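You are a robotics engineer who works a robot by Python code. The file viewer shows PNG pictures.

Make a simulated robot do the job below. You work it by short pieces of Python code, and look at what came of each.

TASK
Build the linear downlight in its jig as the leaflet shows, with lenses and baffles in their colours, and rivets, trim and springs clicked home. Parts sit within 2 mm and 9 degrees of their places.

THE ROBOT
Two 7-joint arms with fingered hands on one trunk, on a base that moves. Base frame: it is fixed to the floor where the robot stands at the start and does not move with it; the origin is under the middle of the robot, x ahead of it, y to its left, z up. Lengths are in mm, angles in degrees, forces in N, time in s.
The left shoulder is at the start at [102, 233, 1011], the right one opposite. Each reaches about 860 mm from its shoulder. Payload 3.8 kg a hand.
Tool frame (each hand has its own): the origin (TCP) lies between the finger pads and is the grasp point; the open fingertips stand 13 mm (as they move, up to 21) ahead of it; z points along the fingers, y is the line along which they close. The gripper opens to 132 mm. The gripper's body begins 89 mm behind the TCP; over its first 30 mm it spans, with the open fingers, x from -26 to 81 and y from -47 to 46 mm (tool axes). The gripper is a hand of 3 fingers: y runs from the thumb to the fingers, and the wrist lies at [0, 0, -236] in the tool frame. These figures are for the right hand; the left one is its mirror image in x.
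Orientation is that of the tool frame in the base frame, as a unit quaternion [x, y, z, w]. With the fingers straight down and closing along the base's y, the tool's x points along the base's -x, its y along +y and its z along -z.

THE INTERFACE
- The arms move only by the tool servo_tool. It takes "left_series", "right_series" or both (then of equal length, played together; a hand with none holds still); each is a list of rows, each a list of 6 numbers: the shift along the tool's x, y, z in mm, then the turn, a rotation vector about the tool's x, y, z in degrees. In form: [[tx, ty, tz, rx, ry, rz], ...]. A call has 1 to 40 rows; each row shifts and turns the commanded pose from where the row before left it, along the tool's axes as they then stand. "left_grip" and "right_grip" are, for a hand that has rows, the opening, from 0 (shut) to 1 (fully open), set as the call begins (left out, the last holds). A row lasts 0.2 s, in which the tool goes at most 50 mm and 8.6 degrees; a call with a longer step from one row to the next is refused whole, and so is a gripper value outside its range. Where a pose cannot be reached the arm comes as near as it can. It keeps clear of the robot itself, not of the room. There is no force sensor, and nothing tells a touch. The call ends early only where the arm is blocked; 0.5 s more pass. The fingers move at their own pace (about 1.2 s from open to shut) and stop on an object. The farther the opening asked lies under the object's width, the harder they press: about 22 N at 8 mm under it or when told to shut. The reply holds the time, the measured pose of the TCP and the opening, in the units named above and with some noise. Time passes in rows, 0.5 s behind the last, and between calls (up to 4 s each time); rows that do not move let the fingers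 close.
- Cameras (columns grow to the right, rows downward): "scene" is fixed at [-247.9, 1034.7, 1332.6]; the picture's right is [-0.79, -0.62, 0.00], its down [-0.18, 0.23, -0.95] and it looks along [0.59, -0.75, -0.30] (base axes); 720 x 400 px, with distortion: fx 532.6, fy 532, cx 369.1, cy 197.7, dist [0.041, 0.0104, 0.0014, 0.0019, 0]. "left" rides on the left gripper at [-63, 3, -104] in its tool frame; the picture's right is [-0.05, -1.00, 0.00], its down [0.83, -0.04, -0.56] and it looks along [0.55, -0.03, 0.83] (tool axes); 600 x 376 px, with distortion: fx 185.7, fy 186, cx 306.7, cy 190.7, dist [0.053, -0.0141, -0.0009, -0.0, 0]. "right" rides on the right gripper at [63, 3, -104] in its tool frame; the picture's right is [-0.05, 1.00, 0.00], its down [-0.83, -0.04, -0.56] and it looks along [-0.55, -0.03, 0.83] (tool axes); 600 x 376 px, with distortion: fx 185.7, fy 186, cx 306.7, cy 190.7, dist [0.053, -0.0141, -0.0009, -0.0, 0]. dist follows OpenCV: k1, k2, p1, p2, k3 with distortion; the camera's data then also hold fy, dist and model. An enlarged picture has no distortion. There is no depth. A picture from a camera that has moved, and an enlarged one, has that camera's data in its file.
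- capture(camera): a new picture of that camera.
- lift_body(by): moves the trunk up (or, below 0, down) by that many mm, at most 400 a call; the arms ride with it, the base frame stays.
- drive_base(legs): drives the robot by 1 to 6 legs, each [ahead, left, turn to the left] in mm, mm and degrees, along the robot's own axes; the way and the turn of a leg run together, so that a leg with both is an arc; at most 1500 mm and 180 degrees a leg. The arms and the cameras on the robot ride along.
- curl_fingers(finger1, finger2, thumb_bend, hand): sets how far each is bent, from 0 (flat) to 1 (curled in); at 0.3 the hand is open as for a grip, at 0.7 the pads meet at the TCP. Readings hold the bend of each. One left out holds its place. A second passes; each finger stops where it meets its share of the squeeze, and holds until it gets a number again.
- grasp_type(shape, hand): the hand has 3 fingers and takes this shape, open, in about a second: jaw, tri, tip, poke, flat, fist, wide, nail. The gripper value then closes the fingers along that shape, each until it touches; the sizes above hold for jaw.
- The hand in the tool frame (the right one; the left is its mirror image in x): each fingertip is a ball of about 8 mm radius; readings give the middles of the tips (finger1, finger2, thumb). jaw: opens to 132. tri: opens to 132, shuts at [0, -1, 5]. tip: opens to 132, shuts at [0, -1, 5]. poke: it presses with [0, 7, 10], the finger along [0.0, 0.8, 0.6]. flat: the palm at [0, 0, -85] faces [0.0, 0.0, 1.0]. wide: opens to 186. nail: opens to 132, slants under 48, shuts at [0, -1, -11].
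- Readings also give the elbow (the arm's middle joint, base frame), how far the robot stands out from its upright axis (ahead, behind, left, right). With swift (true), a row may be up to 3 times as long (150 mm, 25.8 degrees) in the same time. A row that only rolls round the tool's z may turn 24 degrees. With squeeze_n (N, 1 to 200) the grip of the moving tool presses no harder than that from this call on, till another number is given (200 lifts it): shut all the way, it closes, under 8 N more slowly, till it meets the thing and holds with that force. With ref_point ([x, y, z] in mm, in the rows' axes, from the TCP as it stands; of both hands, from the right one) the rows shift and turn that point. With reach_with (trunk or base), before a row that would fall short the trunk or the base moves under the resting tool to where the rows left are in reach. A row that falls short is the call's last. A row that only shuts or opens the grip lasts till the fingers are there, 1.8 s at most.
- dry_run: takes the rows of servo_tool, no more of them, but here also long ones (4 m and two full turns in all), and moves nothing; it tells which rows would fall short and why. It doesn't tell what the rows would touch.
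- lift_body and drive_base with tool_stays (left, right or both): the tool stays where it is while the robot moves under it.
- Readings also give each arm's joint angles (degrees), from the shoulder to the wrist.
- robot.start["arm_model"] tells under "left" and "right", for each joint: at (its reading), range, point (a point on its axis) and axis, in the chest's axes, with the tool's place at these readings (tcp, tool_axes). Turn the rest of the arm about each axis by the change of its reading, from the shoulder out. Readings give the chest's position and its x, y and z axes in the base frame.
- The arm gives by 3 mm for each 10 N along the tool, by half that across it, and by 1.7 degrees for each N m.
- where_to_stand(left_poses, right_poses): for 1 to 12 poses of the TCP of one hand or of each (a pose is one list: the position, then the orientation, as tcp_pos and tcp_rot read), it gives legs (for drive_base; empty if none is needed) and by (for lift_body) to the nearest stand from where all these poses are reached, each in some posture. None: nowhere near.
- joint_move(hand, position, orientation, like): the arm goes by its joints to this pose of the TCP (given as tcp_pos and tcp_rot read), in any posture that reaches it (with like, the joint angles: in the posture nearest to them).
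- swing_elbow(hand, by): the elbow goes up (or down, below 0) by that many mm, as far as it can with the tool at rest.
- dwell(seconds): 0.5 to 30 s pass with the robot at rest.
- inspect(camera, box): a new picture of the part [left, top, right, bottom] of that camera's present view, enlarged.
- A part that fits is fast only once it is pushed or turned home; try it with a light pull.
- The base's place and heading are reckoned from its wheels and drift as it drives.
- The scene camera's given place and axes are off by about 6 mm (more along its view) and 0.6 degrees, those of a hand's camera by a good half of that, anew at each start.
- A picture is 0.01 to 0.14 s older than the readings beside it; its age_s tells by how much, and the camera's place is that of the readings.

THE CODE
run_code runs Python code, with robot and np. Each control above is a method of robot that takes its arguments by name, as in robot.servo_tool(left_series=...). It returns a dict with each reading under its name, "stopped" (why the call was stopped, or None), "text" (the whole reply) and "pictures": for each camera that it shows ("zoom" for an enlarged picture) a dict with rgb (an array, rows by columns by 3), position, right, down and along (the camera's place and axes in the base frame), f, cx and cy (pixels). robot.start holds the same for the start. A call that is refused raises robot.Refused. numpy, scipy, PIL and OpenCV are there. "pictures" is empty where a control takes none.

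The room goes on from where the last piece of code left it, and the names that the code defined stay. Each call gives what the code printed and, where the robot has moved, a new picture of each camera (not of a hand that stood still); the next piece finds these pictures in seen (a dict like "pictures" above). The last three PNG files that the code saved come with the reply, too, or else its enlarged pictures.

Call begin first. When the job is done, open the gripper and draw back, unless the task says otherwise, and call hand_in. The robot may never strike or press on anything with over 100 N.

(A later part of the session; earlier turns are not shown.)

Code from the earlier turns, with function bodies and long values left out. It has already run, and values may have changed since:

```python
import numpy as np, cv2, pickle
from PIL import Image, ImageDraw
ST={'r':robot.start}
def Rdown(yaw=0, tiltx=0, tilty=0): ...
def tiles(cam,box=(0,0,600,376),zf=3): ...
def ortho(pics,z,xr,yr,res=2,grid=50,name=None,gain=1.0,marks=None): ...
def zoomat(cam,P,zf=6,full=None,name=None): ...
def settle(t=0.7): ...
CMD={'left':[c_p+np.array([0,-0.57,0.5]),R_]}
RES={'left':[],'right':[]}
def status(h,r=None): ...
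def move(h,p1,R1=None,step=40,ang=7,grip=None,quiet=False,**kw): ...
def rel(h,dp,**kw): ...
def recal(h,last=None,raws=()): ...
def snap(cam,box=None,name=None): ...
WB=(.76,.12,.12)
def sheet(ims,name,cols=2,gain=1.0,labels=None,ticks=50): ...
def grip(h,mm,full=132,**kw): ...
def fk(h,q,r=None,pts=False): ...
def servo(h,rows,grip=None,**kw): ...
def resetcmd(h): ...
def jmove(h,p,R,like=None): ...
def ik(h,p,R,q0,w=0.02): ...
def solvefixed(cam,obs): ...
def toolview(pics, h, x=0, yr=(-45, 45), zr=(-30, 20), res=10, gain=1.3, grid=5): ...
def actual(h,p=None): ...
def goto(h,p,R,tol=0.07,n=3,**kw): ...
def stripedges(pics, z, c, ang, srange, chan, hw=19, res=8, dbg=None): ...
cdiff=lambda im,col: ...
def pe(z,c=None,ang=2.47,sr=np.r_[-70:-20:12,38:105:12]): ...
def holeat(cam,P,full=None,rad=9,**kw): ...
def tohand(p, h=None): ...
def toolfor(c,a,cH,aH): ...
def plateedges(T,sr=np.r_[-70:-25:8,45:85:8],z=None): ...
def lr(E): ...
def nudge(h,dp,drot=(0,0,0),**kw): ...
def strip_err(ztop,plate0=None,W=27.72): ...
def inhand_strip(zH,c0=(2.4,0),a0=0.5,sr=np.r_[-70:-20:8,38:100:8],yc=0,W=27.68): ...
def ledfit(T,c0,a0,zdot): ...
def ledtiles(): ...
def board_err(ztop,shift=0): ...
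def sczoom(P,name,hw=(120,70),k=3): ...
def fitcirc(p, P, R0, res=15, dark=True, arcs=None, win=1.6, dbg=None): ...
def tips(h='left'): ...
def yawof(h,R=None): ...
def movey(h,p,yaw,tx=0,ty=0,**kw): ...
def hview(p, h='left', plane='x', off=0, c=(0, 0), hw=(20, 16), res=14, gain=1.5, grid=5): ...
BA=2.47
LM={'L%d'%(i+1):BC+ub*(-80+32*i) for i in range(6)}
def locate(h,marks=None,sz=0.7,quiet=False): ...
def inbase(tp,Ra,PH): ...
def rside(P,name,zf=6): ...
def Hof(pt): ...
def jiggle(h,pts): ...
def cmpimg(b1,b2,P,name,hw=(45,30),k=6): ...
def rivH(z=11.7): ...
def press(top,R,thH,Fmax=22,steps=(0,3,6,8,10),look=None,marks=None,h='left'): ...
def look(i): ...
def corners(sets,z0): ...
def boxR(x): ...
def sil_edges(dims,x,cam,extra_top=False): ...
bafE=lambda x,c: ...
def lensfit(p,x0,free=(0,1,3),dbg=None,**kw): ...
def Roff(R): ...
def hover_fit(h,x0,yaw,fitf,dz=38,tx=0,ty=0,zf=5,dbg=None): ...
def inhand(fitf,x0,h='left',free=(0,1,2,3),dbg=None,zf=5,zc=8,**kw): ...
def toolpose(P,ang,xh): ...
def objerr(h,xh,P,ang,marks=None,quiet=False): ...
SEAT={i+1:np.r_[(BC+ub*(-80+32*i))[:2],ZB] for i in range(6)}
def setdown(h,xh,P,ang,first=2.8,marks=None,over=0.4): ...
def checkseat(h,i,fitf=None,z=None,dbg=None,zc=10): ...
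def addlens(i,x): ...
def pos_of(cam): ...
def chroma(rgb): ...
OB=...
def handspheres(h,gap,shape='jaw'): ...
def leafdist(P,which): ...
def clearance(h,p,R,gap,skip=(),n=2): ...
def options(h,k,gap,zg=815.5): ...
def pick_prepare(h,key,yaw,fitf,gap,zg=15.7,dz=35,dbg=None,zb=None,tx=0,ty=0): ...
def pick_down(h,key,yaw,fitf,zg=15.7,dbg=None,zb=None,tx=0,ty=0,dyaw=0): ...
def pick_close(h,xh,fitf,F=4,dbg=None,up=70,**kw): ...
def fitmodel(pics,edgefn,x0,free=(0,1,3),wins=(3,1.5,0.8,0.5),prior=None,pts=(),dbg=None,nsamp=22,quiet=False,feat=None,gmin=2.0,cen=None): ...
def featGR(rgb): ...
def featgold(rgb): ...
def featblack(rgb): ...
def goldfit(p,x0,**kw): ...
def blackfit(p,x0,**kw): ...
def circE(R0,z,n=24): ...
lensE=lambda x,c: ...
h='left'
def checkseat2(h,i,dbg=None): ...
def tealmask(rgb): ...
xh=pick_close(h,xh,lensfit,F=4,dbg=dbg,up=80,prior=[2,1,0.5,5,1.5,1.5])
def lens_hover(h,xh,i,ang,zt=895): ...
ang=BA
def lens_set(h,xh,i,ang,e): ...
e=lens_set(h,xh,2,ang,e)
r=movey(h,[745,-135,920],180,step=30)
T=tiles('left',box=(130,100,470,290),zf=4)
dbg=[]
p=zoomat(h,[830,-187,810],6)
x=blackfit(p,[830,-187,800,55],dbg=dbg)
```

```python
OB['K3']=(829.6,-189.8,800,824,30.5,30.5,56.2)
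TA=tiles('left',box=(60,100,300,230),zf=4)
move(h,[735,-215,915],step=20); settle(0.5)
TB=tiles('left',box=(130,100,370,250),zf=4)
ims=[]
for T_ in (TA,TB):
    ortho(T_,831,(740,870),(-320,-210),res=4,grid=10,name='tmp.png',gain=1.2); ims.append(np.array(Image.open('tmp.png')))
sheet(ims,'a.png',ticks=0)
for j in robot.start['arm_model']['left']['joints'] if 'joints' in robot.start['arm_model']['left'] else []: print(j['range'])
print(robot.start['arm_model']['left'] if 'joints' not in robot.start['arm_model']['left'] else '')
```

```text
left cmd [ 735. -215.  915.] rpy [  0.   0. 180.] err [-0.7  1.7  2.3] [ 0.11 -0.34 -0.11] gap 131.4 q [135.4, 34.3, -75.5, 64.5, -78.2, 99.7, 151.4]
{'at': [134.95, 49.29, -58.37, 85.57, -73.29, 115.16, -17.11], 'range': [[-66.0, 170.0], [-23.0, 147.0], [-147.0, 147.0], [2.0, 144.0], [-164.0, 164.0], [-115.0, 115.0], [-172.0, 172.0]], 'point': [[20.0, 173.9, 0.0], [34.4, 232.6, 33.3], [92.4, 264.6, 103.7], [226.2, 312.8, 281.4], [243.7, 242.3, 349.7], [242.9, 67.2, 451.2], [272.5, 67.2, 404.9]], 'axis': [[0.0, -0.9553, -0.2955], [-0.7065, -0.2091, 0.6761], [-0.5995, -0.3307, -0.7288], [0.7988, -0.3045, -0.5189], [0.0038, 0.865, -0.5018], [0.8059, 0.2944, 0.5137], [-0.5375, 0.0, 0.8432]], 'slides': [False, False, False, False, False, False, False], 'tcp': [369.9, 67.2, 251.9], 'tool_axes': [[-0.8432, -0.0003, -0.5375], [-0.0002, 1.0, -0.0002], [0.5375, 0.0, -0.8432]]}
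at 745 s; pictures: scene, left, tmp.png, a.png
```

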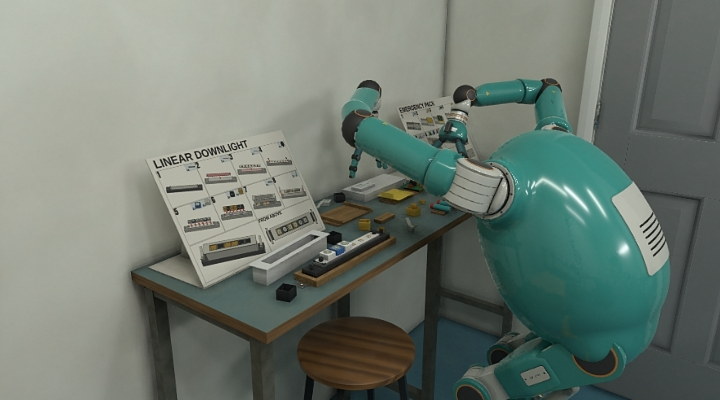

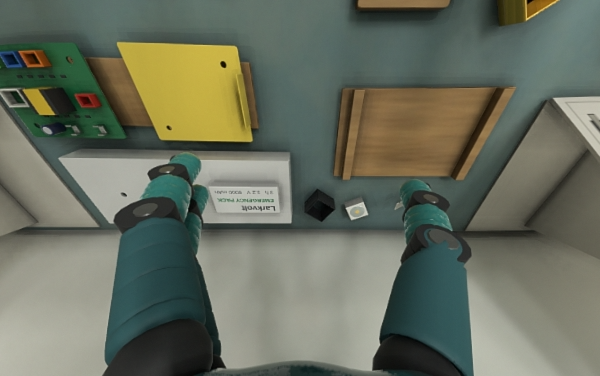

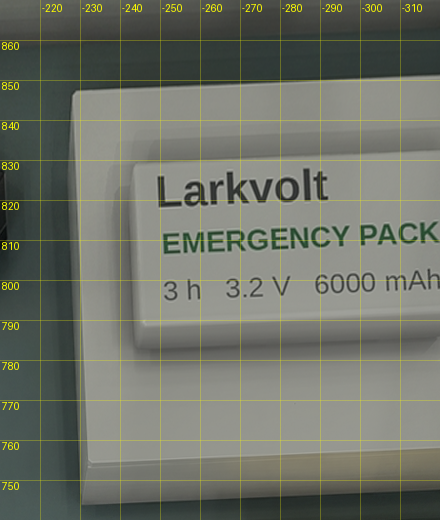

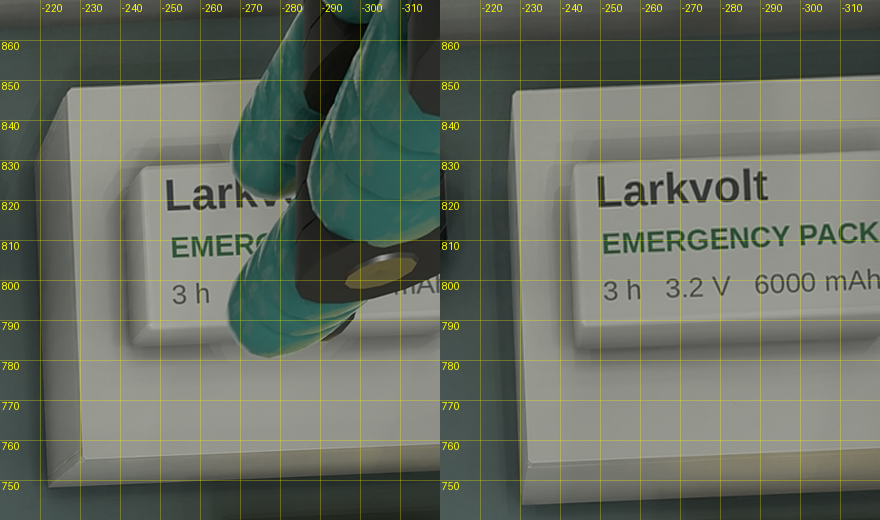

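```python
OB['case']=(807.2,-360.3,800,832,93,262,2.4); OB['label']=(806,-282,800,840,44,78,2.4)
OB['wall']=(887+60,-135,700,1500,120,2500,2.3)
OB['rack']=(733,-92,800,808,100,165,2.5); OB['rail']=(735.5,-159,800,816,102,10,2.5)
def tryg(h,k,yaw,tx,ty,gap,zg,skip=(),q0=None):
    cx,cy=OB[k][:2]; R=Rdown(yaw,tx,ty); c=np.array([cx,cy,zg-4.6]); p=c-R.apply([0,0,4.6])
    q0=np.array(ST['r'][h+'_joint angles'],float) if q0 is None else np.array(q0,float)
    q,e=ik(h,p,R,q0,w=0.01)
    print(h,k,'yaw',yaw,tx,ty,'zdir',np.round(R.apply([0,0,1]),2),clearance(h,p,R,gap,skip=(k,)+tuple(skip),n=4),'ik %.1f'%e,np.round(q))
for ty in (0,-4,4):
    tryg('left','W3',207,0,ty,33,815.7)
    tryg('left','W3',207,0,ty,33,815.7,skip=('K3',))
for ty in (0,-4,4,-8,8):
    tryg('left','K3',146,0,ty,37,824)
for tx,ty in ((0,0),(0,5),(0,-5),(5,0),(-5,0)):
    tryg('right','W3',27,tx,ty,33,815.7,q0=[135,50,-75,70,-77,100,120])
```

```text
left W3 yaw 207 0 0 zdir [ 0.  0. -1.] [(-2.8, 'K3'), (0.2, 'wall'), (3.5, 'S2'), (32.5, 'rack')] ik 0.0 [126.  30. -81.  37. -83.  92. 153.]
left W3 yaw 207 0 0 zdir [ 0.  0. -1.] [(0.2, 'wall'), (3.5, 'S2'), (32.5, 'rack'), (34.9, 'case')] ik 0.0 [126.  30. -81.  37. -83.  92. 153.]
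left W3 yaw 207 0 -4 zdir [-0.06 -0.03 -1.  ] [(-15.0, 'wall'), (-1.8, 'K3'), (2.9, 'S2'), (32.9, 'rack')] ik 0.0 [127.  24. -80.  24. -81.  95. 145.]
left W3 yaw 207 0 -4 zdir [-0.06 -0.03 -1.  ] [(-15.0, 'wall'), (2.9, 'S2'), (32.9, 'rack'), (36.6, 'case')] ik 0.0 [127.  24. -80.  24. -81.  95. 145.]
left W3 yaw 207 0 4 zdir [ 0.06  0.03 -1.  ] [(-4.1, 'K3'), (4.1, 'S2'), (8.1, 'wall'), (32.1, 'rack')] ik 0.0 [127.  33. -82.  46. -86.  90. 158.]
left W3 yaw 207 0 4 zdir [ 0.06  0.03 -1.  ] [(4.1, 'S2'), (8.1, 'wall'), (32.1, 'rack'), (33.4, 'case')] ik 0.0 [127.  33. -82.  46. -86.  90. 158.]
left K3 yaw 146 0 0 zdir [ 0.  0. -1.] [(-7.4, 'case'), (0.2, 'label'), (9.5, 'wall'), (11.6, 'W3')] ik 0.0 [129.  19. -80.  26. -84.  93.  91.]
left K3 yaw 146 0 -4 zdir [-0.06  0.04 -1.  ] [(-8.4, 'case'), (-4.0, 'wall'), (-1.2, 'label'), (11.7, 'W3')] ik 6.6 [131.  12. -84.  11. -80.  96.  83.]
left K3 yaw 146 0 4 zdir [ 0.06 -0.04 -1.  ] [(-6.5, 'case'), (1.5, 'label'), (11.6, 'W3'), (20.3, 'wall')] ik 0.0 [128.  27. -79.  41. -85.  89.  98.]
left K3 yaw 146 0 -8 zdir [-0.12  0.08 -0.99] [(-17.5, 'wall'), (-9.0, 'case'), (-2.5, 'label'), (11.7, 'W3')] ik 16.3 [131.  12. -86.  11. -80.  97.  83.]
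left K3 yaw 146 0 8 zdir [ 0.12 -0.08 -0.99] [(-5.5, 'case'), (2.8, 'label'), (11.6, 'W3'), (23.2, 'wall')] ik 0.0 [126.  32. -78.  51. -86.  85. 103.]
right W3 yaw 27 0 0 zdir [ 0.  0. -1.] [(0.2, 'wall'), (0.3, 'S2'), (9.3, 'K3'), (21.3, 'rack')] ik 18.9 [132.   6. -86.  11. -79.  87.  96.]
right W3 yaw 27 0 5 zdir [-0.08 -0.04 -1.  ] [(-18.8, 'wall'), (1.6, 'S2'), (10.6, 'K3'), (22.2, 'rack')] ik 31.2 [132.   6. -85.  11. -79.  89.  96.]
right W3 yaw 27 0 -5 zdir [ 0.08  0.04 -1.  ] [(-0.7, 'S2'), (7.9, 'K3'), (19.3, 'wall'), (20.3, 'rack')] ik 6.5 [131.   6. -85.  11. -80.  86.  96.]
right W3 yaw 27 5 0 zdir [ 0.04 -0.08 -1.  ] [(-1.6, 'S2'), (9.0, 'wall'), (10.7, 'K3'), (19.9, 'rack')] ik 19.0 [132.   4. -87.  11. -82.  88.  97.]
right W3 yaw 27 -5 0 zdir [-0.04  0.08 -1.  ] [(-8.5, 'wall'), (2.8, 'S2'), (7.7, 'K3'), (22.4, 'rack')] ik 19.1 [131.   8. -84.  11. -75.  87.  94.]
at 745 s; pictures: none, as the robot has not moved
```

```python
for yaw in (56.2,-33.8):
  for tx,ty in ((0,0),(0,-5),(0,-8),(4,-4),(-4,-4),(5,0),(-5,0)):
    tryg('right','K3',yaw,tx,ty,37,824,q0=[135,30,-75,50,-77,100,123-yaw])
```

```text
right K3 yaw 56.2 0 0 zdir [ 0.  0. -1.] [(6.0, 'wall'), (12.2, 'case'), (13.2, 'W3'), (13.7, 'rack')] ik 2.0 [131.  10. -82.  11. -82.  93.  62.]
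right K3 yaw 56.2 0 -5 zdir [ 0.05  0.07 -1.  ] [(8.6, 'wall'), (11.0, 'case'), (13.0, 'rack'), (13.6, 'W3')] ik 0.0 [128.  23. -79.  35. -83.  88.  74.]
right K3 yaw 56.2 0 -8 zdir [ 0.08  0.12 -0.99] [(10.1, 'case'), (10.1, 'wall'), (12.6, 'rack'), (13.8, 'W3')] ik 0.0 [127.  27. -78.  43. -83.  85.  77.]
right K3 yaw 56.2 4 -4 zdir [ 0.1   0.02 -1.  ] [(11.2, 'wall'), (11.6, 'case'), (11.6, 'rack'), (12.9, 'W3')] ik 0.0 [129.  24. -81.  40. -85.  87.  78.]
right K3 yaw 56.2 -4 -4 zdir [-0.02  0.1  -1.  ] [(5.2, 'wall'), (11.0, 'case'), (14.2, 'W3'), (14.3, 'rack')] ik 0.0 [129.  16. -78.  18. -80.  92.  64.]
right K3 yaw 56.2 5 0 zdir [ 0.07 -0.05 -1.  ] [(9.7, 'wall'), (11.7, 'rack'), (12.8, 'W3'), (12.8, 'case')] ik 0.0 [130.  18. -83.  29. -85.  91.  73.]
right K3 yaw 56.2 -5 0 zdir [-0.07  0.05 -1.  ] [(-7.4, 'wall'), (12.0, 'case'), (13.9, 'W3'), (14.7, 'rack')] ik 8.9 [131.  12. -83.  11. -77.  94.  61.]
right K3 yaw -33.8 0 0 zdir [ 0.  0. -1.] [(2.1, 'case'), (2.2, 'W3'), (5.0, 'wall'), (11.1, 'label')] ik 1.9 [131.  10. -82.  11. -82.  93. 152.]
right K3 yaw -33.8 0 -5 zdir [ 0.07 -0.05 -1.  ] [(1.7, 'W3'), (2.9, 'case'), (8.6, 'wall'), (12.5, 'label')] ik 0.0 [130.  18. -83.  29. -85.  91. 163.]
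right K3 yaw -33.8 0 -8 zdir [ 0.12 -0.08 -0.99] [(1.5, 'W3'), (3.3, 'case'), (10.8, 'wall'), (13.2, 'label')] ik 0.0 [130.  20. -84.  36. -87.  90. 168.]
right K3 yaw -33.8 4 -4 zdir [ 0.02 -0.1  -1.  ] [(1.1, 'W3'), (4.4, 'case'), (5.6, 'wall'), (14.8, 'label')] ik 4.9 [132.   8. -86.  11. -83.  94. 154.]
right K3 yaw -33.8 -4 -4 zdir [ 0.1   0.02 -1.  ] [(0.8, 'case'), (2.7, 'W3'), (9.2, 'label'), (10.2, 'wall')] ik 0.0 [129.  24. -81.  40. -85.  87. 168.]
right K3 yaw -33.8 5 0 zdir [-0.05 -0.07 -1.  ] [(-2.9, 'wall'), (1.3, 'W3'), (4.2, 'case'), (14.4, 'label')] ik 12.3 [131.   9. -85.  11. -81.  95. 153.]
right K3 yaw -33.8 -5 0 zdir [ 0.05  0.07 -1.  ] [(-0.2, 'case'), (3.6, 'W3'), (7.5, 'label'), (7.7, 'wall')] ik 0.0 [128.  23. -79.  35. -83.  88. 164.]
at 745 s; pictures: none, as the robot has not moved
```

```python
r=movey('left',[640,-50,940],150,step=35,quiet=True); assert not r['stopped']
r=movey('left',[560,260,940],92,step=35); assert not r['stopped']
h='right'
r=move(h,[560,-480,940],Rdown(60),step=35); assert not r['stopped']
r=move(h,[590,-630,930],Rdown(2),step=35); settle(0.5)
T=tiles('right',box=(100,40,500,330),zf=3)
ortho(T,800,(480,740),(-780,-500),res=3.5,grid=20,name='a.png',gain=1.3)
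```

```text
left cmd [560. 260. 940.] rpy [ 0.  0. 92.] err [1.3 0.7 1.3] [-0.16 -0.   -0.38] gap 131.4 q [110.1, 116.9, -60.1, 106.7, -68.1, 102.4, 23.5]
right cmd [ 560. -480.  940.] rpy [ 0.  0. 60.] err [ 0.5 -0.7 -0. ] [ 0.04  0.16 -0.51] gap 132.0 q [148.1, 97.6, -90.9, 122.5, -63.2, 96.8, 86.4]
right cmd [ 590. -630.  930.] rpy [0. 0. 2.] err [-1.  -0.7 -0.2] [ 0.23 -0.11 -0.4 ] gap 132.0 q [140.6, 109.9, -91.2, 106.4, -71.8, 101.2, 115.1]
at 753 s; pictures: scene, right, left, a.png
```

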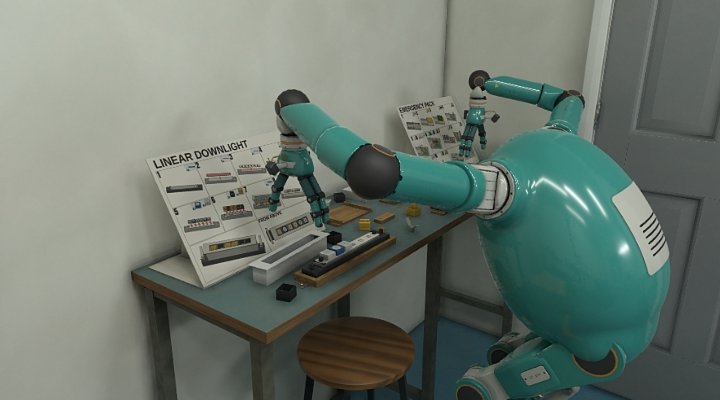

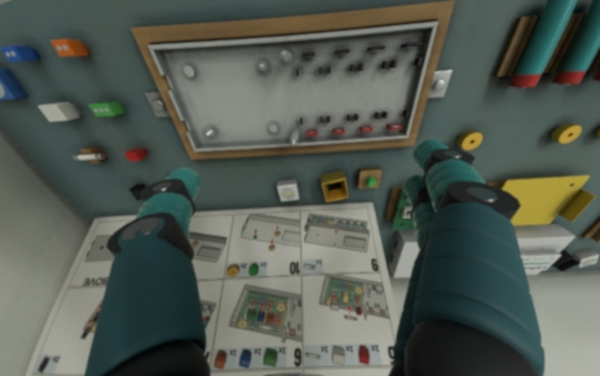

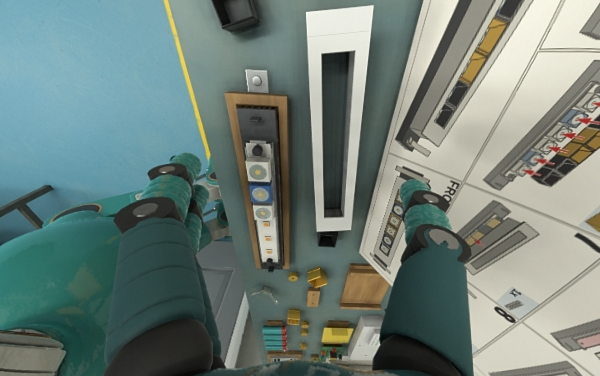

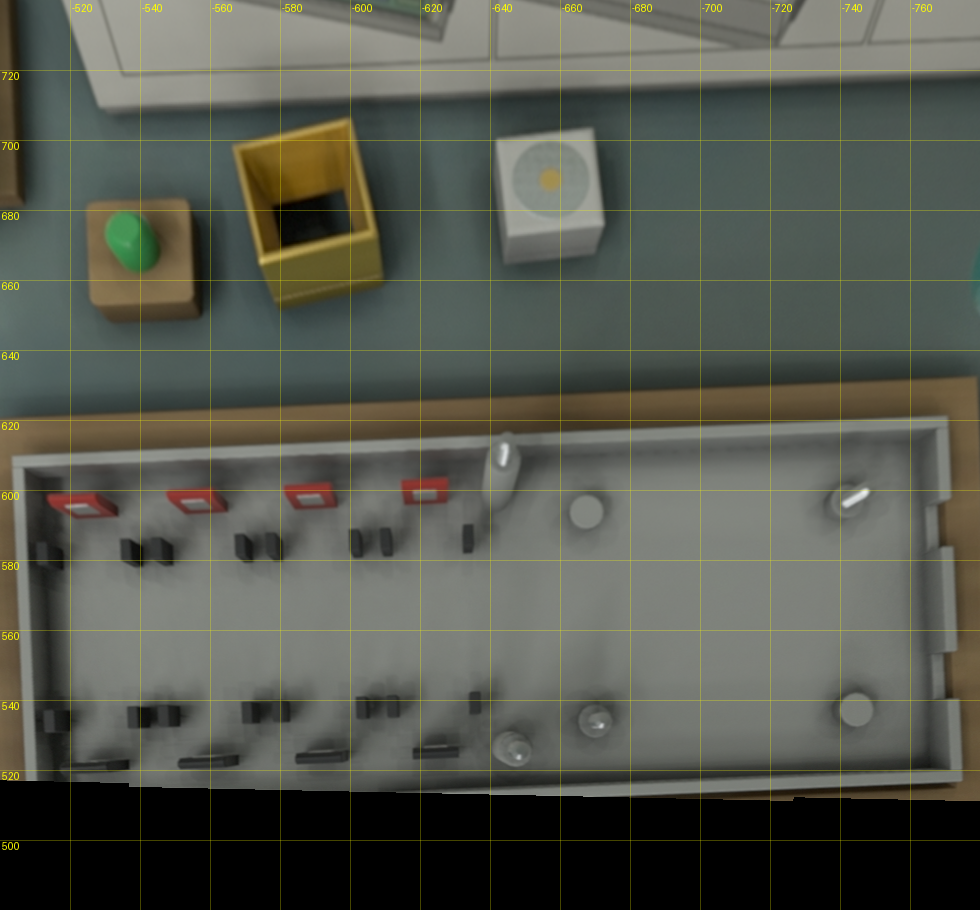

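```python
dbg=[]
p=zoomat(h,[679,-655,810],6); x=lensfit(p,[679,-655,800,6],dbg=dbg); OB['W4']=(x[0],x[1],800,814,26,26,x[3])
p=zoomat(h,[671,-590,810],6); x=goldfit(p,[671,-590,800,14],dbg=dbg); OB['G3']=(x[0],x[1],800,824,30.5,30.5,x[3])
sheet(dbg,'b.png',cols=2,ticks=0)
OB['ledstand']=(663,-543,800,812,28,28,3); OB['led']=(663,-543,800,830,10,10,3); OB['jig2']=(565,-640,800,810,126,285,2.5); OB['case2']=(563,-636,800,832,100,262,2.5); OB['pin2']=(592,-642,800,850,10,10,2.5)
for k,gap,zg in (('W4',33,815.7),('G3',37,824)):
  for yaw in OB[k][6]+np.array([0,90,180,270]):
    tryg('right',k,round(yaw,1),0,0,gap,zg,q0=[135,100,-85,100,-75,95,115-yaw])
```

```text
fit [ 679.11 -655.28  800.      6.69    0.      0.  ] inliers 106 / 106 rms 0.06
fit [ 669.21 -590.46  800.     12.97    0.      0.  ] inliers 69 / 69 rms 0.03
right W4 yaw 6.7 0 0 zdir [ 0.  0. -1.] [(1.5, 'G3'), (10.8, 'leaf2'), (28.2, 'jig2'), (40.7, 'case2')] ik 0.0 [122.  97. -93.  90. -76.  83. 101.]
right W4 yaw 96.7 0 0 zdir [ 0.  0. -1.] [(-8.0, 'leaf2'), (10.4, 'case2'), (11.2, 'jig2'), (16.1, 'pin2')] ik 0.0 [122.  97. -93.  90. -76.  83.  11.]
right W4 yaw 186.7 0 0 zdir [ 0.  0. -1.] [(-3.3, 'leaf2'), (8.1, 'G3'), (31.9, 'jig2'), (46.7, 'case2')] ik 0.0 [122.  97. -93.  90. -76.  83. -79.]
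right W4 yaw 276.7 0 0 zdir [ 0.  0. -1.] [(-9.6, 'leaf2'), (14.6, 'jig2'), (16.5, 'case2'), (24.9, 'pin2')] ik 0.0 [ 122.   97.  -93.   90.  -76.   83. -169.]
right G3 yaw 13.0 0 0 zdir [ 0.  0. -1.] [(-2.7, 'led'), (0.6, 'ledstand'), (16.9, 'W4'), (19.9, 'jig2')] ik 0.0 [124.  95. -92.  99. -77.  84. 107.]
right G3 yaw 103.0 0 0 zdir [ 0.  0. -1.] [(1.8, 'leaf2'), (6.4, 'case2'), (9.3, 'jig2'), (21.1, 'ledstand')] ik 0.0 [124.  95. -92.  99. -77.  84.  17.]
right G3 yaw 193.0 0 0 zdir [ 0.  0. -1.] [(1.2, 'led'), (1.7, 'ledstand'), (7.5, 'leaf2'), (14.0, 'W4')] ik 0.0 [124.  95. -92.  99. -77.  84. -73.]
right G3 yaw 283.0 0 0 zdir [ 0.  0. -1.] [(-4.7, 'leaf2'), (10.7, 'jig2'), (14.0, 'case2'), (15.0, 'ledstand')] ik 0.0 [ 124.   95.  -92.   99.  -77.   84. -163.]
at 753 s; pictures: b.png
```

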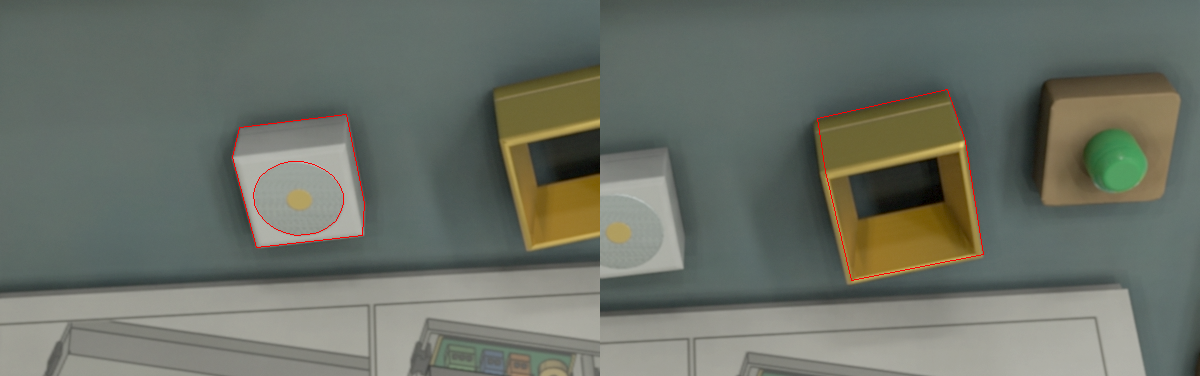

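```python
def leafdist(P,which):
    if which==1: a=np.array([647,443,800.]); b=np.array([677,35,800.])
    else: a=np.array([707,-528,800.]); b=np.array([724,-950,800.])
    u=(b-a)/np.linalg.norm(b-a); n0=np.array([-u[1],u[0],0]); n0*=np.sign(n0[0]); v=n0*np.sin(np.radians(25))+np.array([0,0,np.cos(np.radians(25))])
    d=P-a; s=np.clip(d@u,0,np.linalg.norm(b-a)); t=np.clip(d@v,0,330)
    return np.linalg.norm(d-s[:,None]*u-t[:,None]*v,axis=1)
dbg=[]; x=pick_prepare(h,'W4',6.7,lensfit,34,dbg=dbg,dz=30); sheet(dbg,'a.png',cols=1,ticks=0); status(h); print(RES[h][-4:])
```

```text
gap 33.6 [[11.5, 23.8, 5.1], [-12.7, 24.5, 4.8], [0.7, -25.4, 3.8]] [0.61, 0.61, 0.6]
fit [ 678.58 -655.61  800.      6.58    0.      0.  ] inliers 162 / 175 rms 0.08
right cmd [ 679.11 -655.28  845.7 ] rpy [0.  0.  6.7] err [-2.97 -1.13  1.04] [-0.22  0.14 -0.33] gap 33.7 q [131.3, 97.3, -99.5, 88.9, -74.5, 86.1, 100.7]
[(array([ 590., -630.,  930.]), array([-1. , -0.7, -0.2]), array([-0.73, -0.25, -0.07]), array([ 0.16, -0.17, -0.35])), (array([ 590., -630.,  930.]), array([-0.9, -0.6, -0.5]), None, array([ 0.12, -0.11, -0.05])), (array([ 679.11, -655.28,  905.  ]), array([-0.31, -0.82, -0.3 ]), None, array([-0.24,  0.1 , -0.39])), (array([ 679.11, -655.28,  845.7 ]), array([-3.51, -1.22,  0.8 ]), array([-2.42, -1.04,  1.28]), array([-0.22,  0.14, -0.33]))]
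at 759 s; pictures: scene, right, a.png
```

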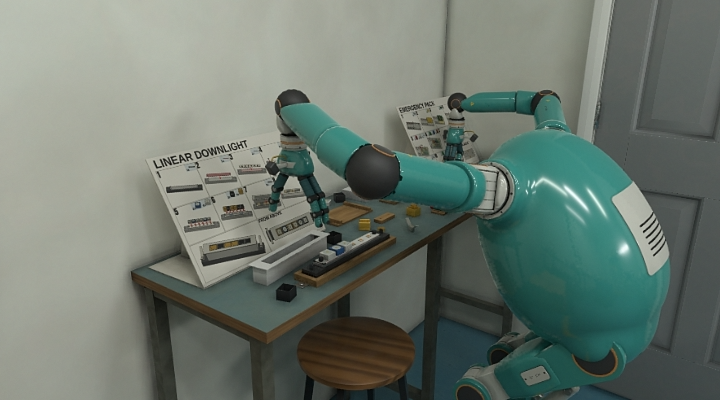

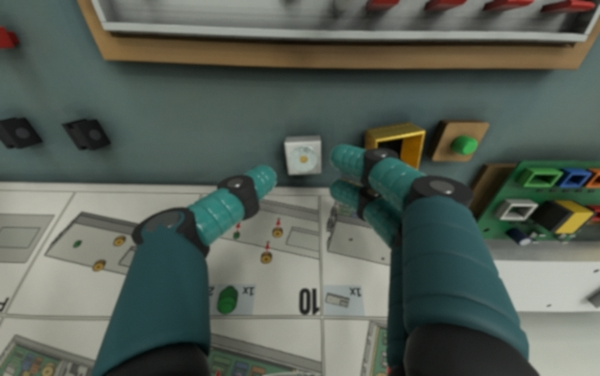

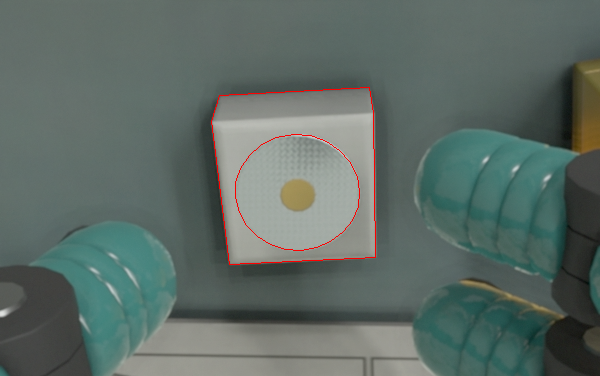

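```python
for i in range(3):
    r=settle(0.5); print(np.array(r['right_tcp_pos'])-CMD[h][0],r['chest position'],r['chest axes'][0],r['right_joint angles'])
sczoom([690,-655,880],'a.png',hw=(300,190),k=1.5)
print(WB)
```

```text
[-3.51 -1.22  1.1 ] [207.5, -199.2, 1002.0] [0.8437, -0.0034, -0.5368] [131.4, 97.3, -99.5, 88.9, -74.5, 86.1, 100.7]
[-3.61 -1.22  1.1 ] [207.5, -199.2, 1002.0] [0.8437, -0.0034, -0.5368] [131.3, 97.3, -99.5, 88.9, -74.5, 86.2, 100.7]
[-3.61 -1.22  1.1 ] [207.5, -199.2, 1002.0] [0.8437, -0.0034, -0.5368] [131.3, 97.3, -99.5, 88.9, -74.5, 86.2, 100.7]
(0.76, 0.12, 0.12)
at 760 s; pictures: scene, a.png
```

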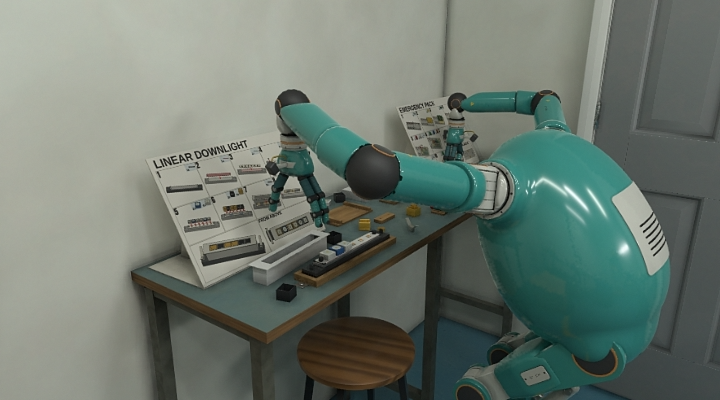

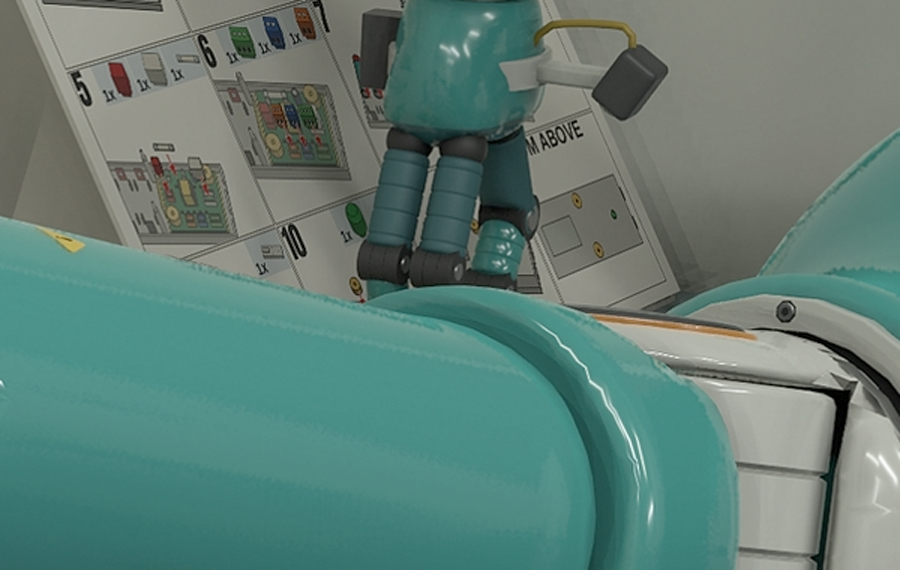

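```python
p0,R0=CMD[h][0].copy(),CMD[h][1]
RES[h]=RES[h][-1:]
for d in ([0,0,6],[-4,0,6],[-4,0,0],[0,0,-4]):
    move(h,p0+d,R0,quiet=True); settle(0.5); snap(h); print(d,RES[h][-1][1:])
```

```text
[0, 0, 6] (array([-0.01, -2.12, -1.4 ]), array([-0.89, -0.88,  0.56]), array([-0.19,  0.07, -0.41]))
[-4, 0, 6] (array([-1.21, -1.92, -0.9 ]), array([ 0.27, -1.8 ,  0.78]), array([-0.22,  0.14, -0.3 ]))
[-4, 0, 0] (array([-1.31, -1.42, -0.  ]), array([-1.19, -0.93,  0.82]), array([-0.24,  0.01, -0.29]))
[0, 0, -4] (array([-1.51, -1.62,  0.1 ]), array([-0.84, -1.15, -0.4 ]), array([-0.24,  0.03, -0.22]))
at 764 s; pictures: scene, right
```

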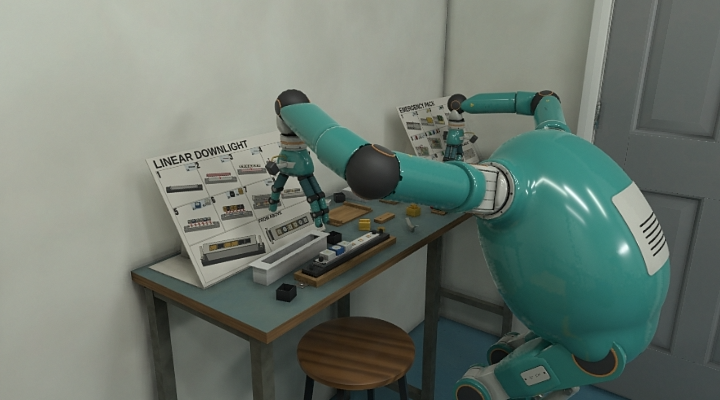

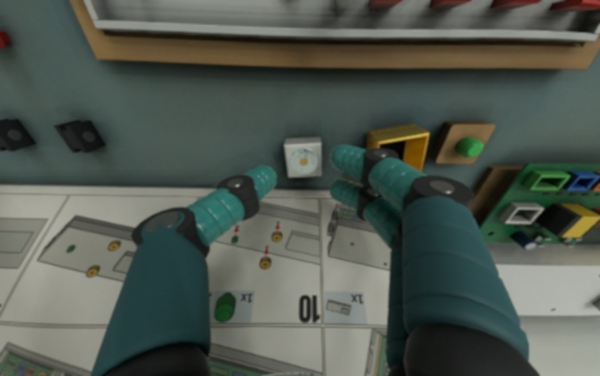

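```python
recal(h); 
p=zoomat(h,[679,-655,810],4.5); x=lensfit(p,[678,-656,800,6.6]); OB['W4']=(x[0],x[1],800,814,26,26,x[3])
dbg=[]; xh=pick_down(h,'W4',6.7,lensfit,dbg=dbg); sheet(dbg,'a.png',cols=1,ticks=0); tips(h)
```

```text
right frame fit [-1.26 -1.41  0.16 -0.22  0.08 -0.31] n 5 chi 0.8819200223815681
fit [ 678.15 -656.59  800.      6.51    0.      0.  ] inliers 163 / 173 rms 0.11
clearance [(1.7, 'G3'), (18.0, 'leaf2')]
fit [ 677.21 -656.56  801.31    6.61    0.      0.  ] inliers 147 / 165 rms 0.06
correction [-0.91 -0.04  1.3 ]
right cmd [ 677.18 -656.13  817.  ] rpy [0.   0.   6.51] err [1.12 0.43 0.7 ] [0.23 0.01 0.02] gap 33.7 q [127.4, 97.0, -99.8, 89.6, -74.7, 81.7, 100.6]
fit [ 677.07 -656.17  801.1     6.64    0.      0.  ] inliers 145 / 159 rms 0.07
in hand before closing [  0.13  -0.4  -15.93   0.18  -0.04  -0.16]
  t 767.1 gap 33.7 [[12.0, 24.6, 4.5], [-12.8, 25.0, 4.4], [0.4, -26.1, 3.6]] [0.6, 0.6, 0.6] tcp [678.5, -655.6, 817.9]
at 767 s; pictures: scene, right, a.png
```

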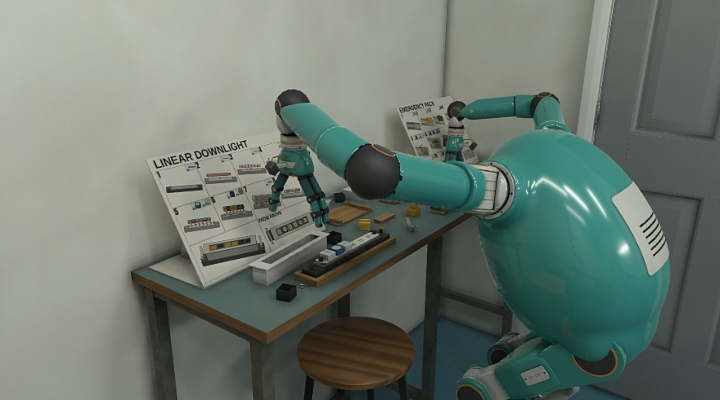

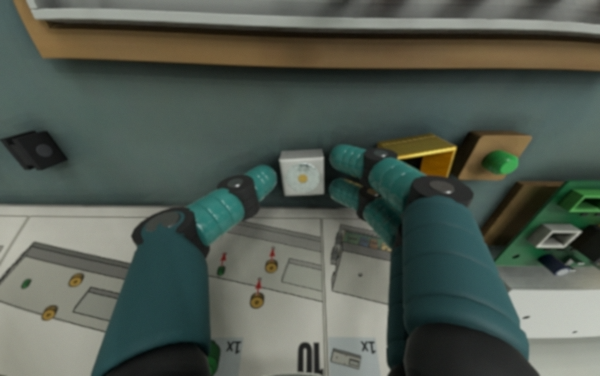

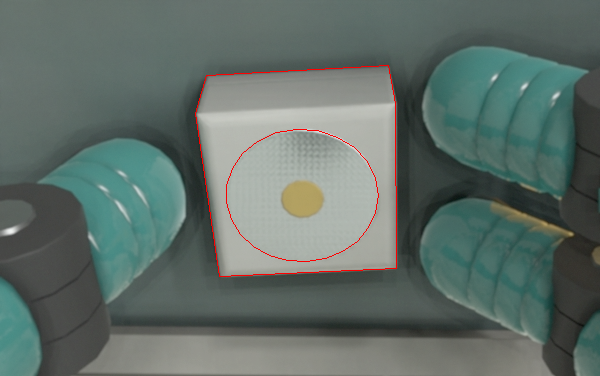

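```python
rel(h,[0,0,-1.0],quiet=True); settle(0.5); xh[2]+=1.0
dbg=[]; xh=pick_close(h,xh,lensfit,F=4,dbg=dbg,up=80,prior=[2,1,0.5,5,1.5,1.5]); sheet(dbg,'a.png',cols=1,ticks=0)
```

```text
gap 21.5 [[11.9, 19.3, 6.0], [-11.8, 19.0, 5.9], [-0.4, -20.1, 4.2]] [0.63, 0.63, 0.63]
  t 773.1 gap 20.4 [[11.9, 19.3, 6.0], [-11.8, 19.0, 5.9], [-0.8, -20.6, 4.3]] [0.63, 0.63, 0.64] tcp [677.0, -654.3, 895.8]
fit [  0.29  -0.37 -15.56   0.15  -0.69  -0.38] inliers 107 / 121 rms 0.08
at 773 s; pictures: scene, right, a.png
```

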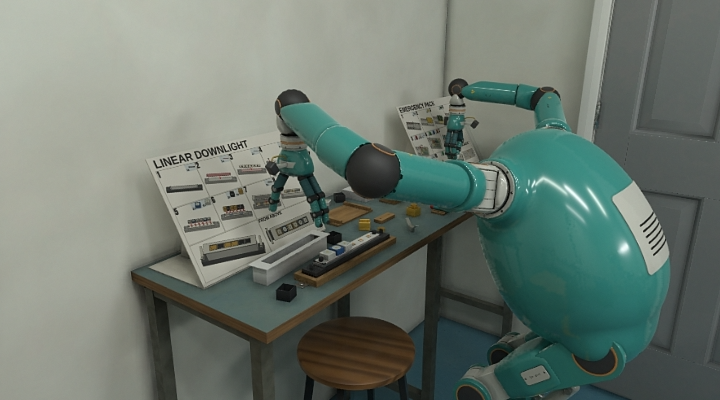

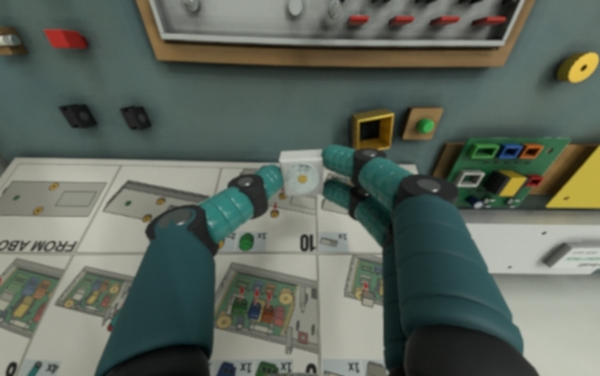

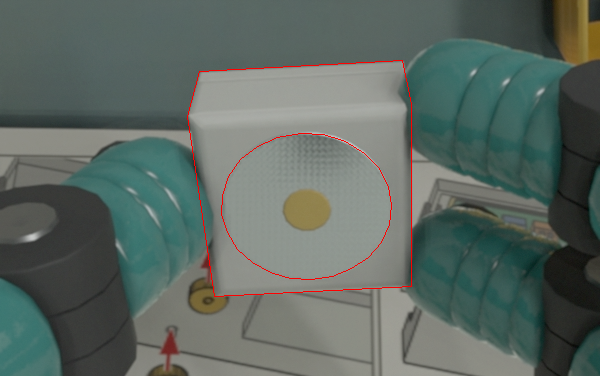

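```python
r=move(h,[620,-620,925],step=25,quiet=True); assert not r['stopped']
r=movey(h,[560,-250,925],92.5,step=30); assert not r['stopped']
r=move(h,[520,20,905],step=30); assert not r['stopped']
P=SEAT[6].copy(); ang=BA
p,R=toolpose(P,ang,xh)
r=move(h,p+[0,0,30],R,step=12); settle(0.5)
e,er=objerr(h,xh,P,ang)
zoomat(h,P+[0,30,20],2.5,name='a.png');
```

```text
right cmd [ 560. -250.  925.] rpy [ 0.   0.  92.5] err [-1.6  1.1  1.5] [ 0.    0.   -0.07] gap 20.4 q [147.5, 58.0, -85.1, 114.6, -61.5, 86.3, 83.8]
right cmd [520.  20. 905.] rpy [ 0.   0.  92.5] err [-1.5 -0.   1.3] [ 0.08  0.08 -0.15] gap 20.3 q [153.0, 9.7, -84.2, 71.5, -61.0, 85.8, 89.8]
right cmd [514.45  59.35 880.32] rpy [ 0.38 -0.69 92.32] err [-0.65 -2.35  1.38] [ 0.13 -0.39 -0.06] gap 20.3 q [152.0, 1.8, -85.0, 62.3, -62.2, 84.6, 88.1]
locate right ['L4', 'D3', 'D1', 'D2'] shift [-1.2  -1.19  0.94] res 0.12 true-cmd [-1.43 -1.54  1.33]
  object - target [-1.31 -1.5  31.33] rot [ 0.16 -0.45  0.07]
at 781 s; pictures: scene, right, a.png
```

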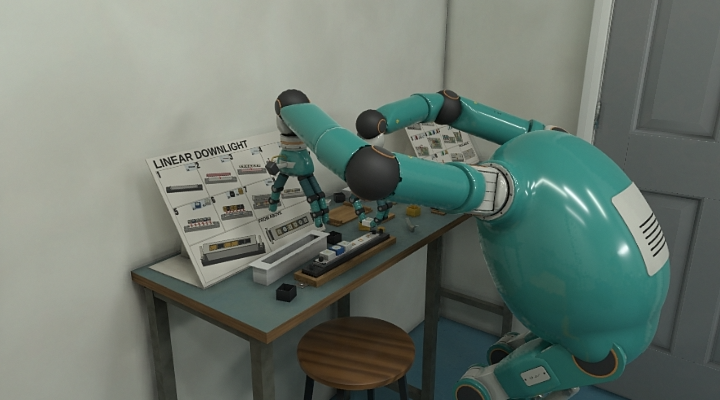

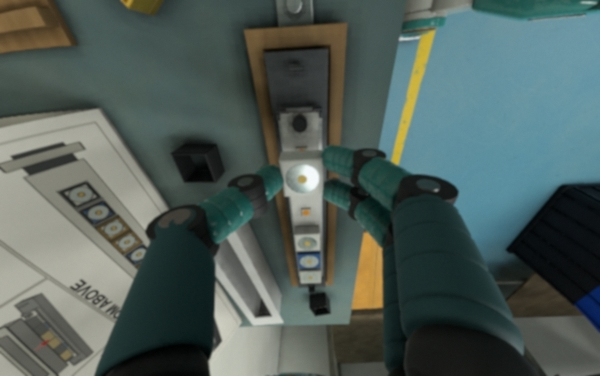

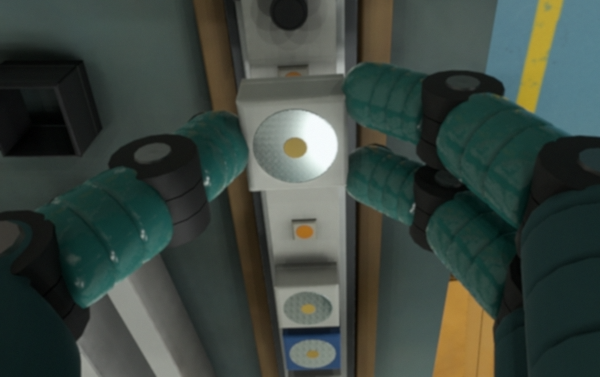

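```python
nudge(h,[-e[0],-e[1]+12,-e[2]+20],step=6); settle(0.5)
tp,Ra,s=locate(h)
tp2,Ra2,s2=locate(h,{'L6':LM['L6']})
tp3,Ra3,s3=locate(h,{k:v for k,v in LM.items() if k!='L6'})
xh2=inhand(lensfit,xh,h=h,free=(0,1,2,3),prior=[2,1,0.5,5,1.5,1.5])
zoomat(h,P+[0,10,20],3.5,name='a.png');
```

```text
locate right ['L4', 'L6', 'D3', 'D1', 'D2'] shift [-1.26 -1.42  1.61] res 0.15 true-cmd [-1.31 -1.61  2.22]
locate right ['L6'] shift [-1.08 -0.83 -0.04] res 0.0 true-cmd [-1.13 -1.01  0.56]
locate right ['L4', 'D3', 'D1', 'D2'] shift [-1.29 -1.35  1.56] res 0.13 true-cmd [-1.35 -1.54  2.16]
fit [  0.49  -0.24 -15.44   0.13  -0.69  -0.38] inliers 164 / 167 rms 0.09
at 783 s; pictures: scene, right, a.png
```

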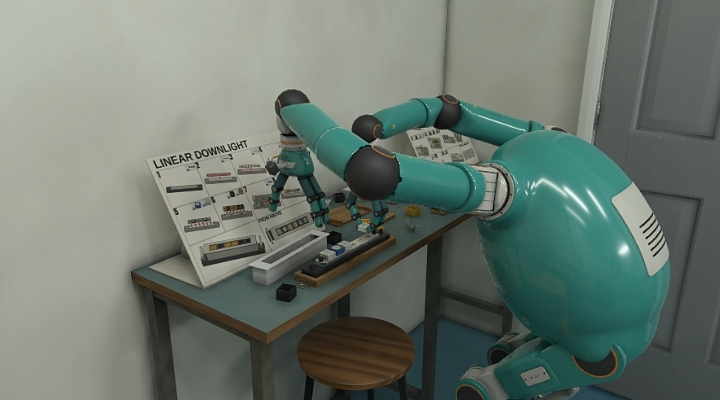

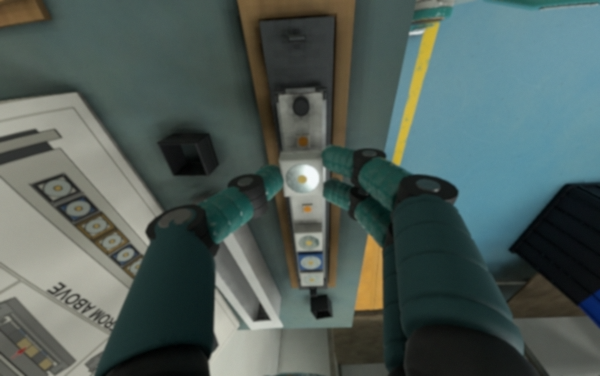

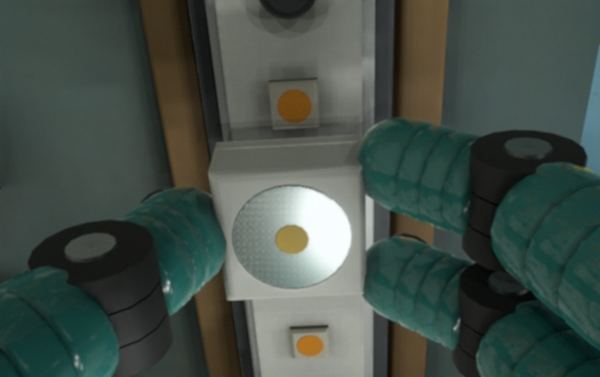

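```python
xh=xh2
e,er=objerr(h,xh,P,ang,quiet=True)
nudge(h,[-e[0],-e[1],-e[2]+14],drot=-er,step=6); settle(0.5)
e,er=objerr(h,xh,P,ang,quiet=True)
e=lens_set(h,xh,6,ang,e)
zoomat(h,P+[0,0,10],4,name='b.png');
```

```text
object - target [ 0.27 12.08 21.01] rot [ 0.15 -0.3  -0.07]
  object - target [-0.09 -0.49 14.28] rot [-0.19 -0.    0.04]
  object - target [0.23 0.16 6.01] rot [-0.2  -0.1   0.04]
  object - target [0.2  0.36 2.35] rot [-0.15 -0.04  0.05]
  object - target [0.3  0.26 0.34] rot [-0.14 -0.    0.03]
  t 788.1 gap 20.3 [[11.9, 19.3, 6.0], [-11.8, 19.0, 5.9], [-0.8, -20.6, 4.3]] [0.63, 0.63, 0.64] tcp [515.2, 59.7, 849.5]
fit [  0.46  -0.31 -15.41   0.04  -0.69  -0.38] inliers 160 / 167 rms 0.09
at 788 s; pictures: scene, right, b.png
```

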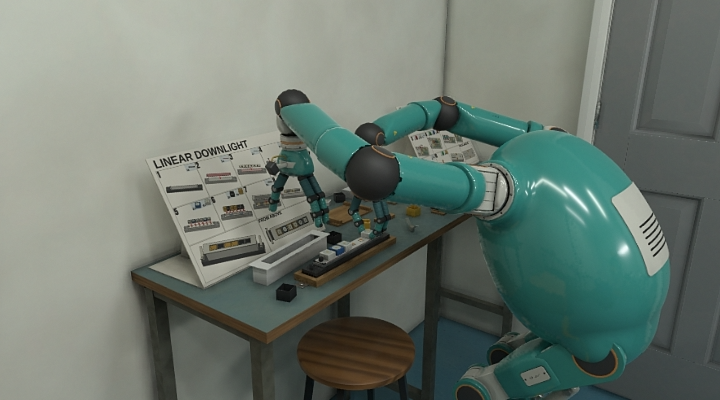

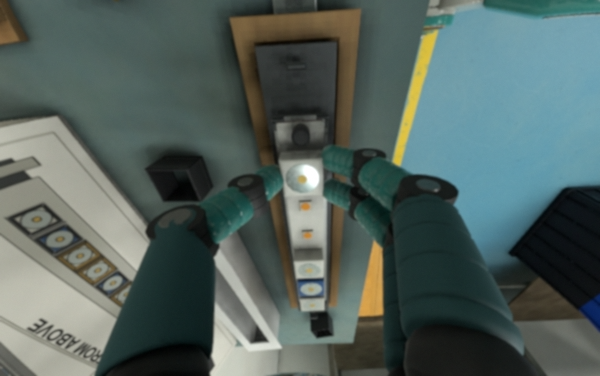

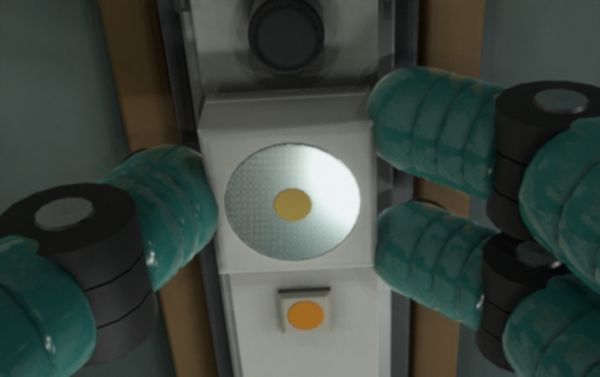

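```python
nudge(h,[-0.1,-0.1,-0.7]); settle(0.5); objerr(h,xh,P,ang,quiet=True)
grip(h,33); settle(0.5); rel(h,[0,0,25],step=6,quiet=True); settle(0.5)
dbg=[]; x=checkseat(h,6,dbg=dbg); x=checkseat2(h,6,dbg=dbg); sheet(dbg,'a.png',cols=2,ticks=0)
```

```text
object - target [-0.3  -0.24 -0.01] rot [-0.13 -0.01  0.11]
gap 34.4 [[12.5, 24.3, 4.6], [-13.1, 24.0, 5.4], [-0.3, -26.7, 4.0]] [0.6, 0.6, 0.6]
seat 6 offset [-0.32 -0.1   0.28] yaw -0.10
seat 6 offset (z fixed) [-0.32  0.01  0.  ] yaw -0.13
at 793 s; pictures: scene, right, a.png
```

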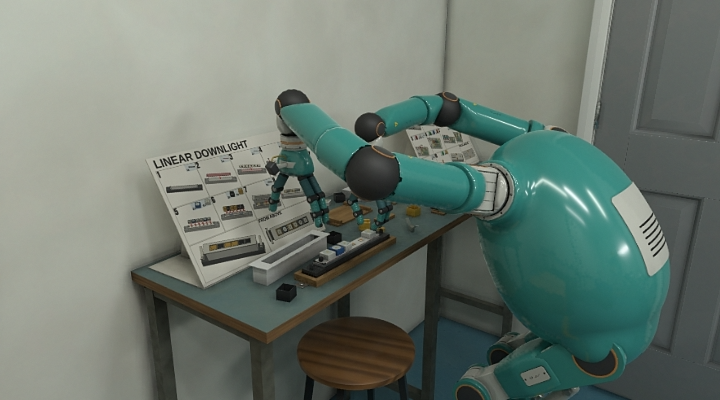

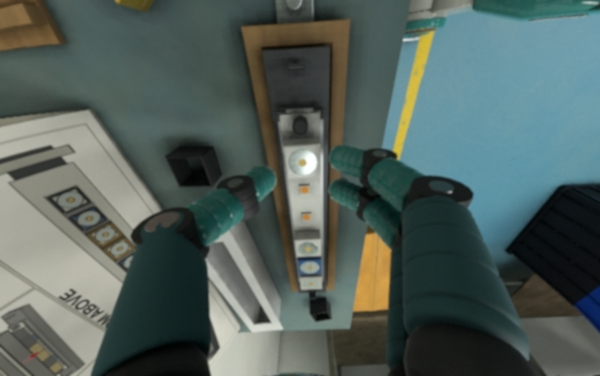

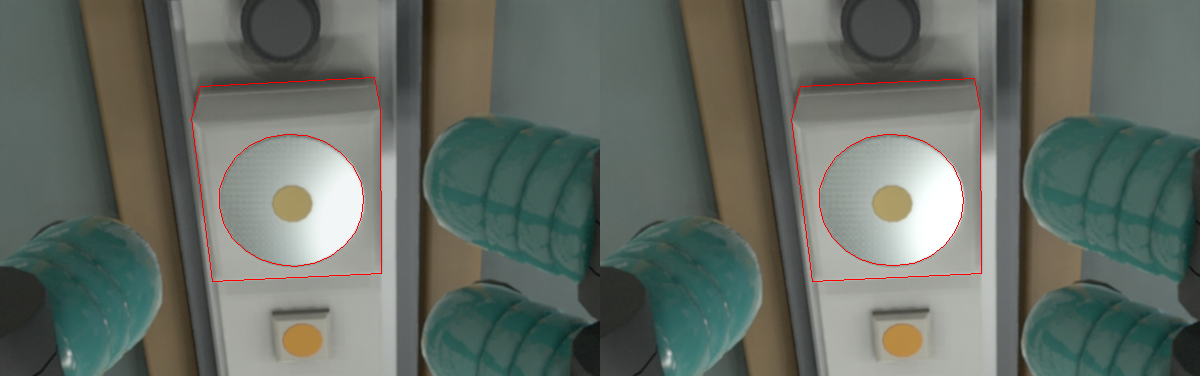

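```python
addlens(6,x)
r=move(h,[520,20,925],Rdown(92),step=25,quiet=True); assert not r['stopped']
grip(h,132,squeeze_n=200)
r=movey(h,[560,-450,935],180,step=40); assert not r['stopped']
r=movey(h,[545,-800,925],272,step=35); assert not r['stopped']
settle(0.5); print(ST['r']['right_elbow'])
T=tiles('right',box=(120,60,480,330),zf=3)
ortho(T,800,(450,660),(-1010,-790),res=4,grid=20,name='a.png',gain=1.3)
```

```text
gap 132.2 [[12.3, 74.2, 4.9], [-11.3, 74.4, 5.0], [0.0, -75.3, 4.3]] [0.3, 0.3, 0.3]
right cmd [ 560. -450.  935.] rpy [  0.   0. 180.] err [ 0.5 -2.6 -0.8] [ 0.46 -0.23  0.34] gap 132.2 q [125.8, 92.2, -64.5, 123.7, -64.4, 100.4, -26.4]
NOTE: ['right hand out of reach, approached as far as the arm can: row 13 (row 13: joint 7 at its end (1 is at the shoulder); short by 6.0 mm and 2.0 degrees)']
STOPPED: short
right cmd [ 547.59 -769.22  926.37] rpy [ -0.04   0.28 -96.11] err None None gap 132.2 q [131.9, 120.5, -86.5, 92.1, -76.6, 103.9, -172.8]
Traceback (most recent call last):
  File "code166", line 5, in <module>
    r=movey(h,[545,-800,925],272,step=35); assert not r['stopped']
                                                  ^^^^^^^^^^^^^^^^
AssertionError
at 801 s; pictures: scene, right
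```

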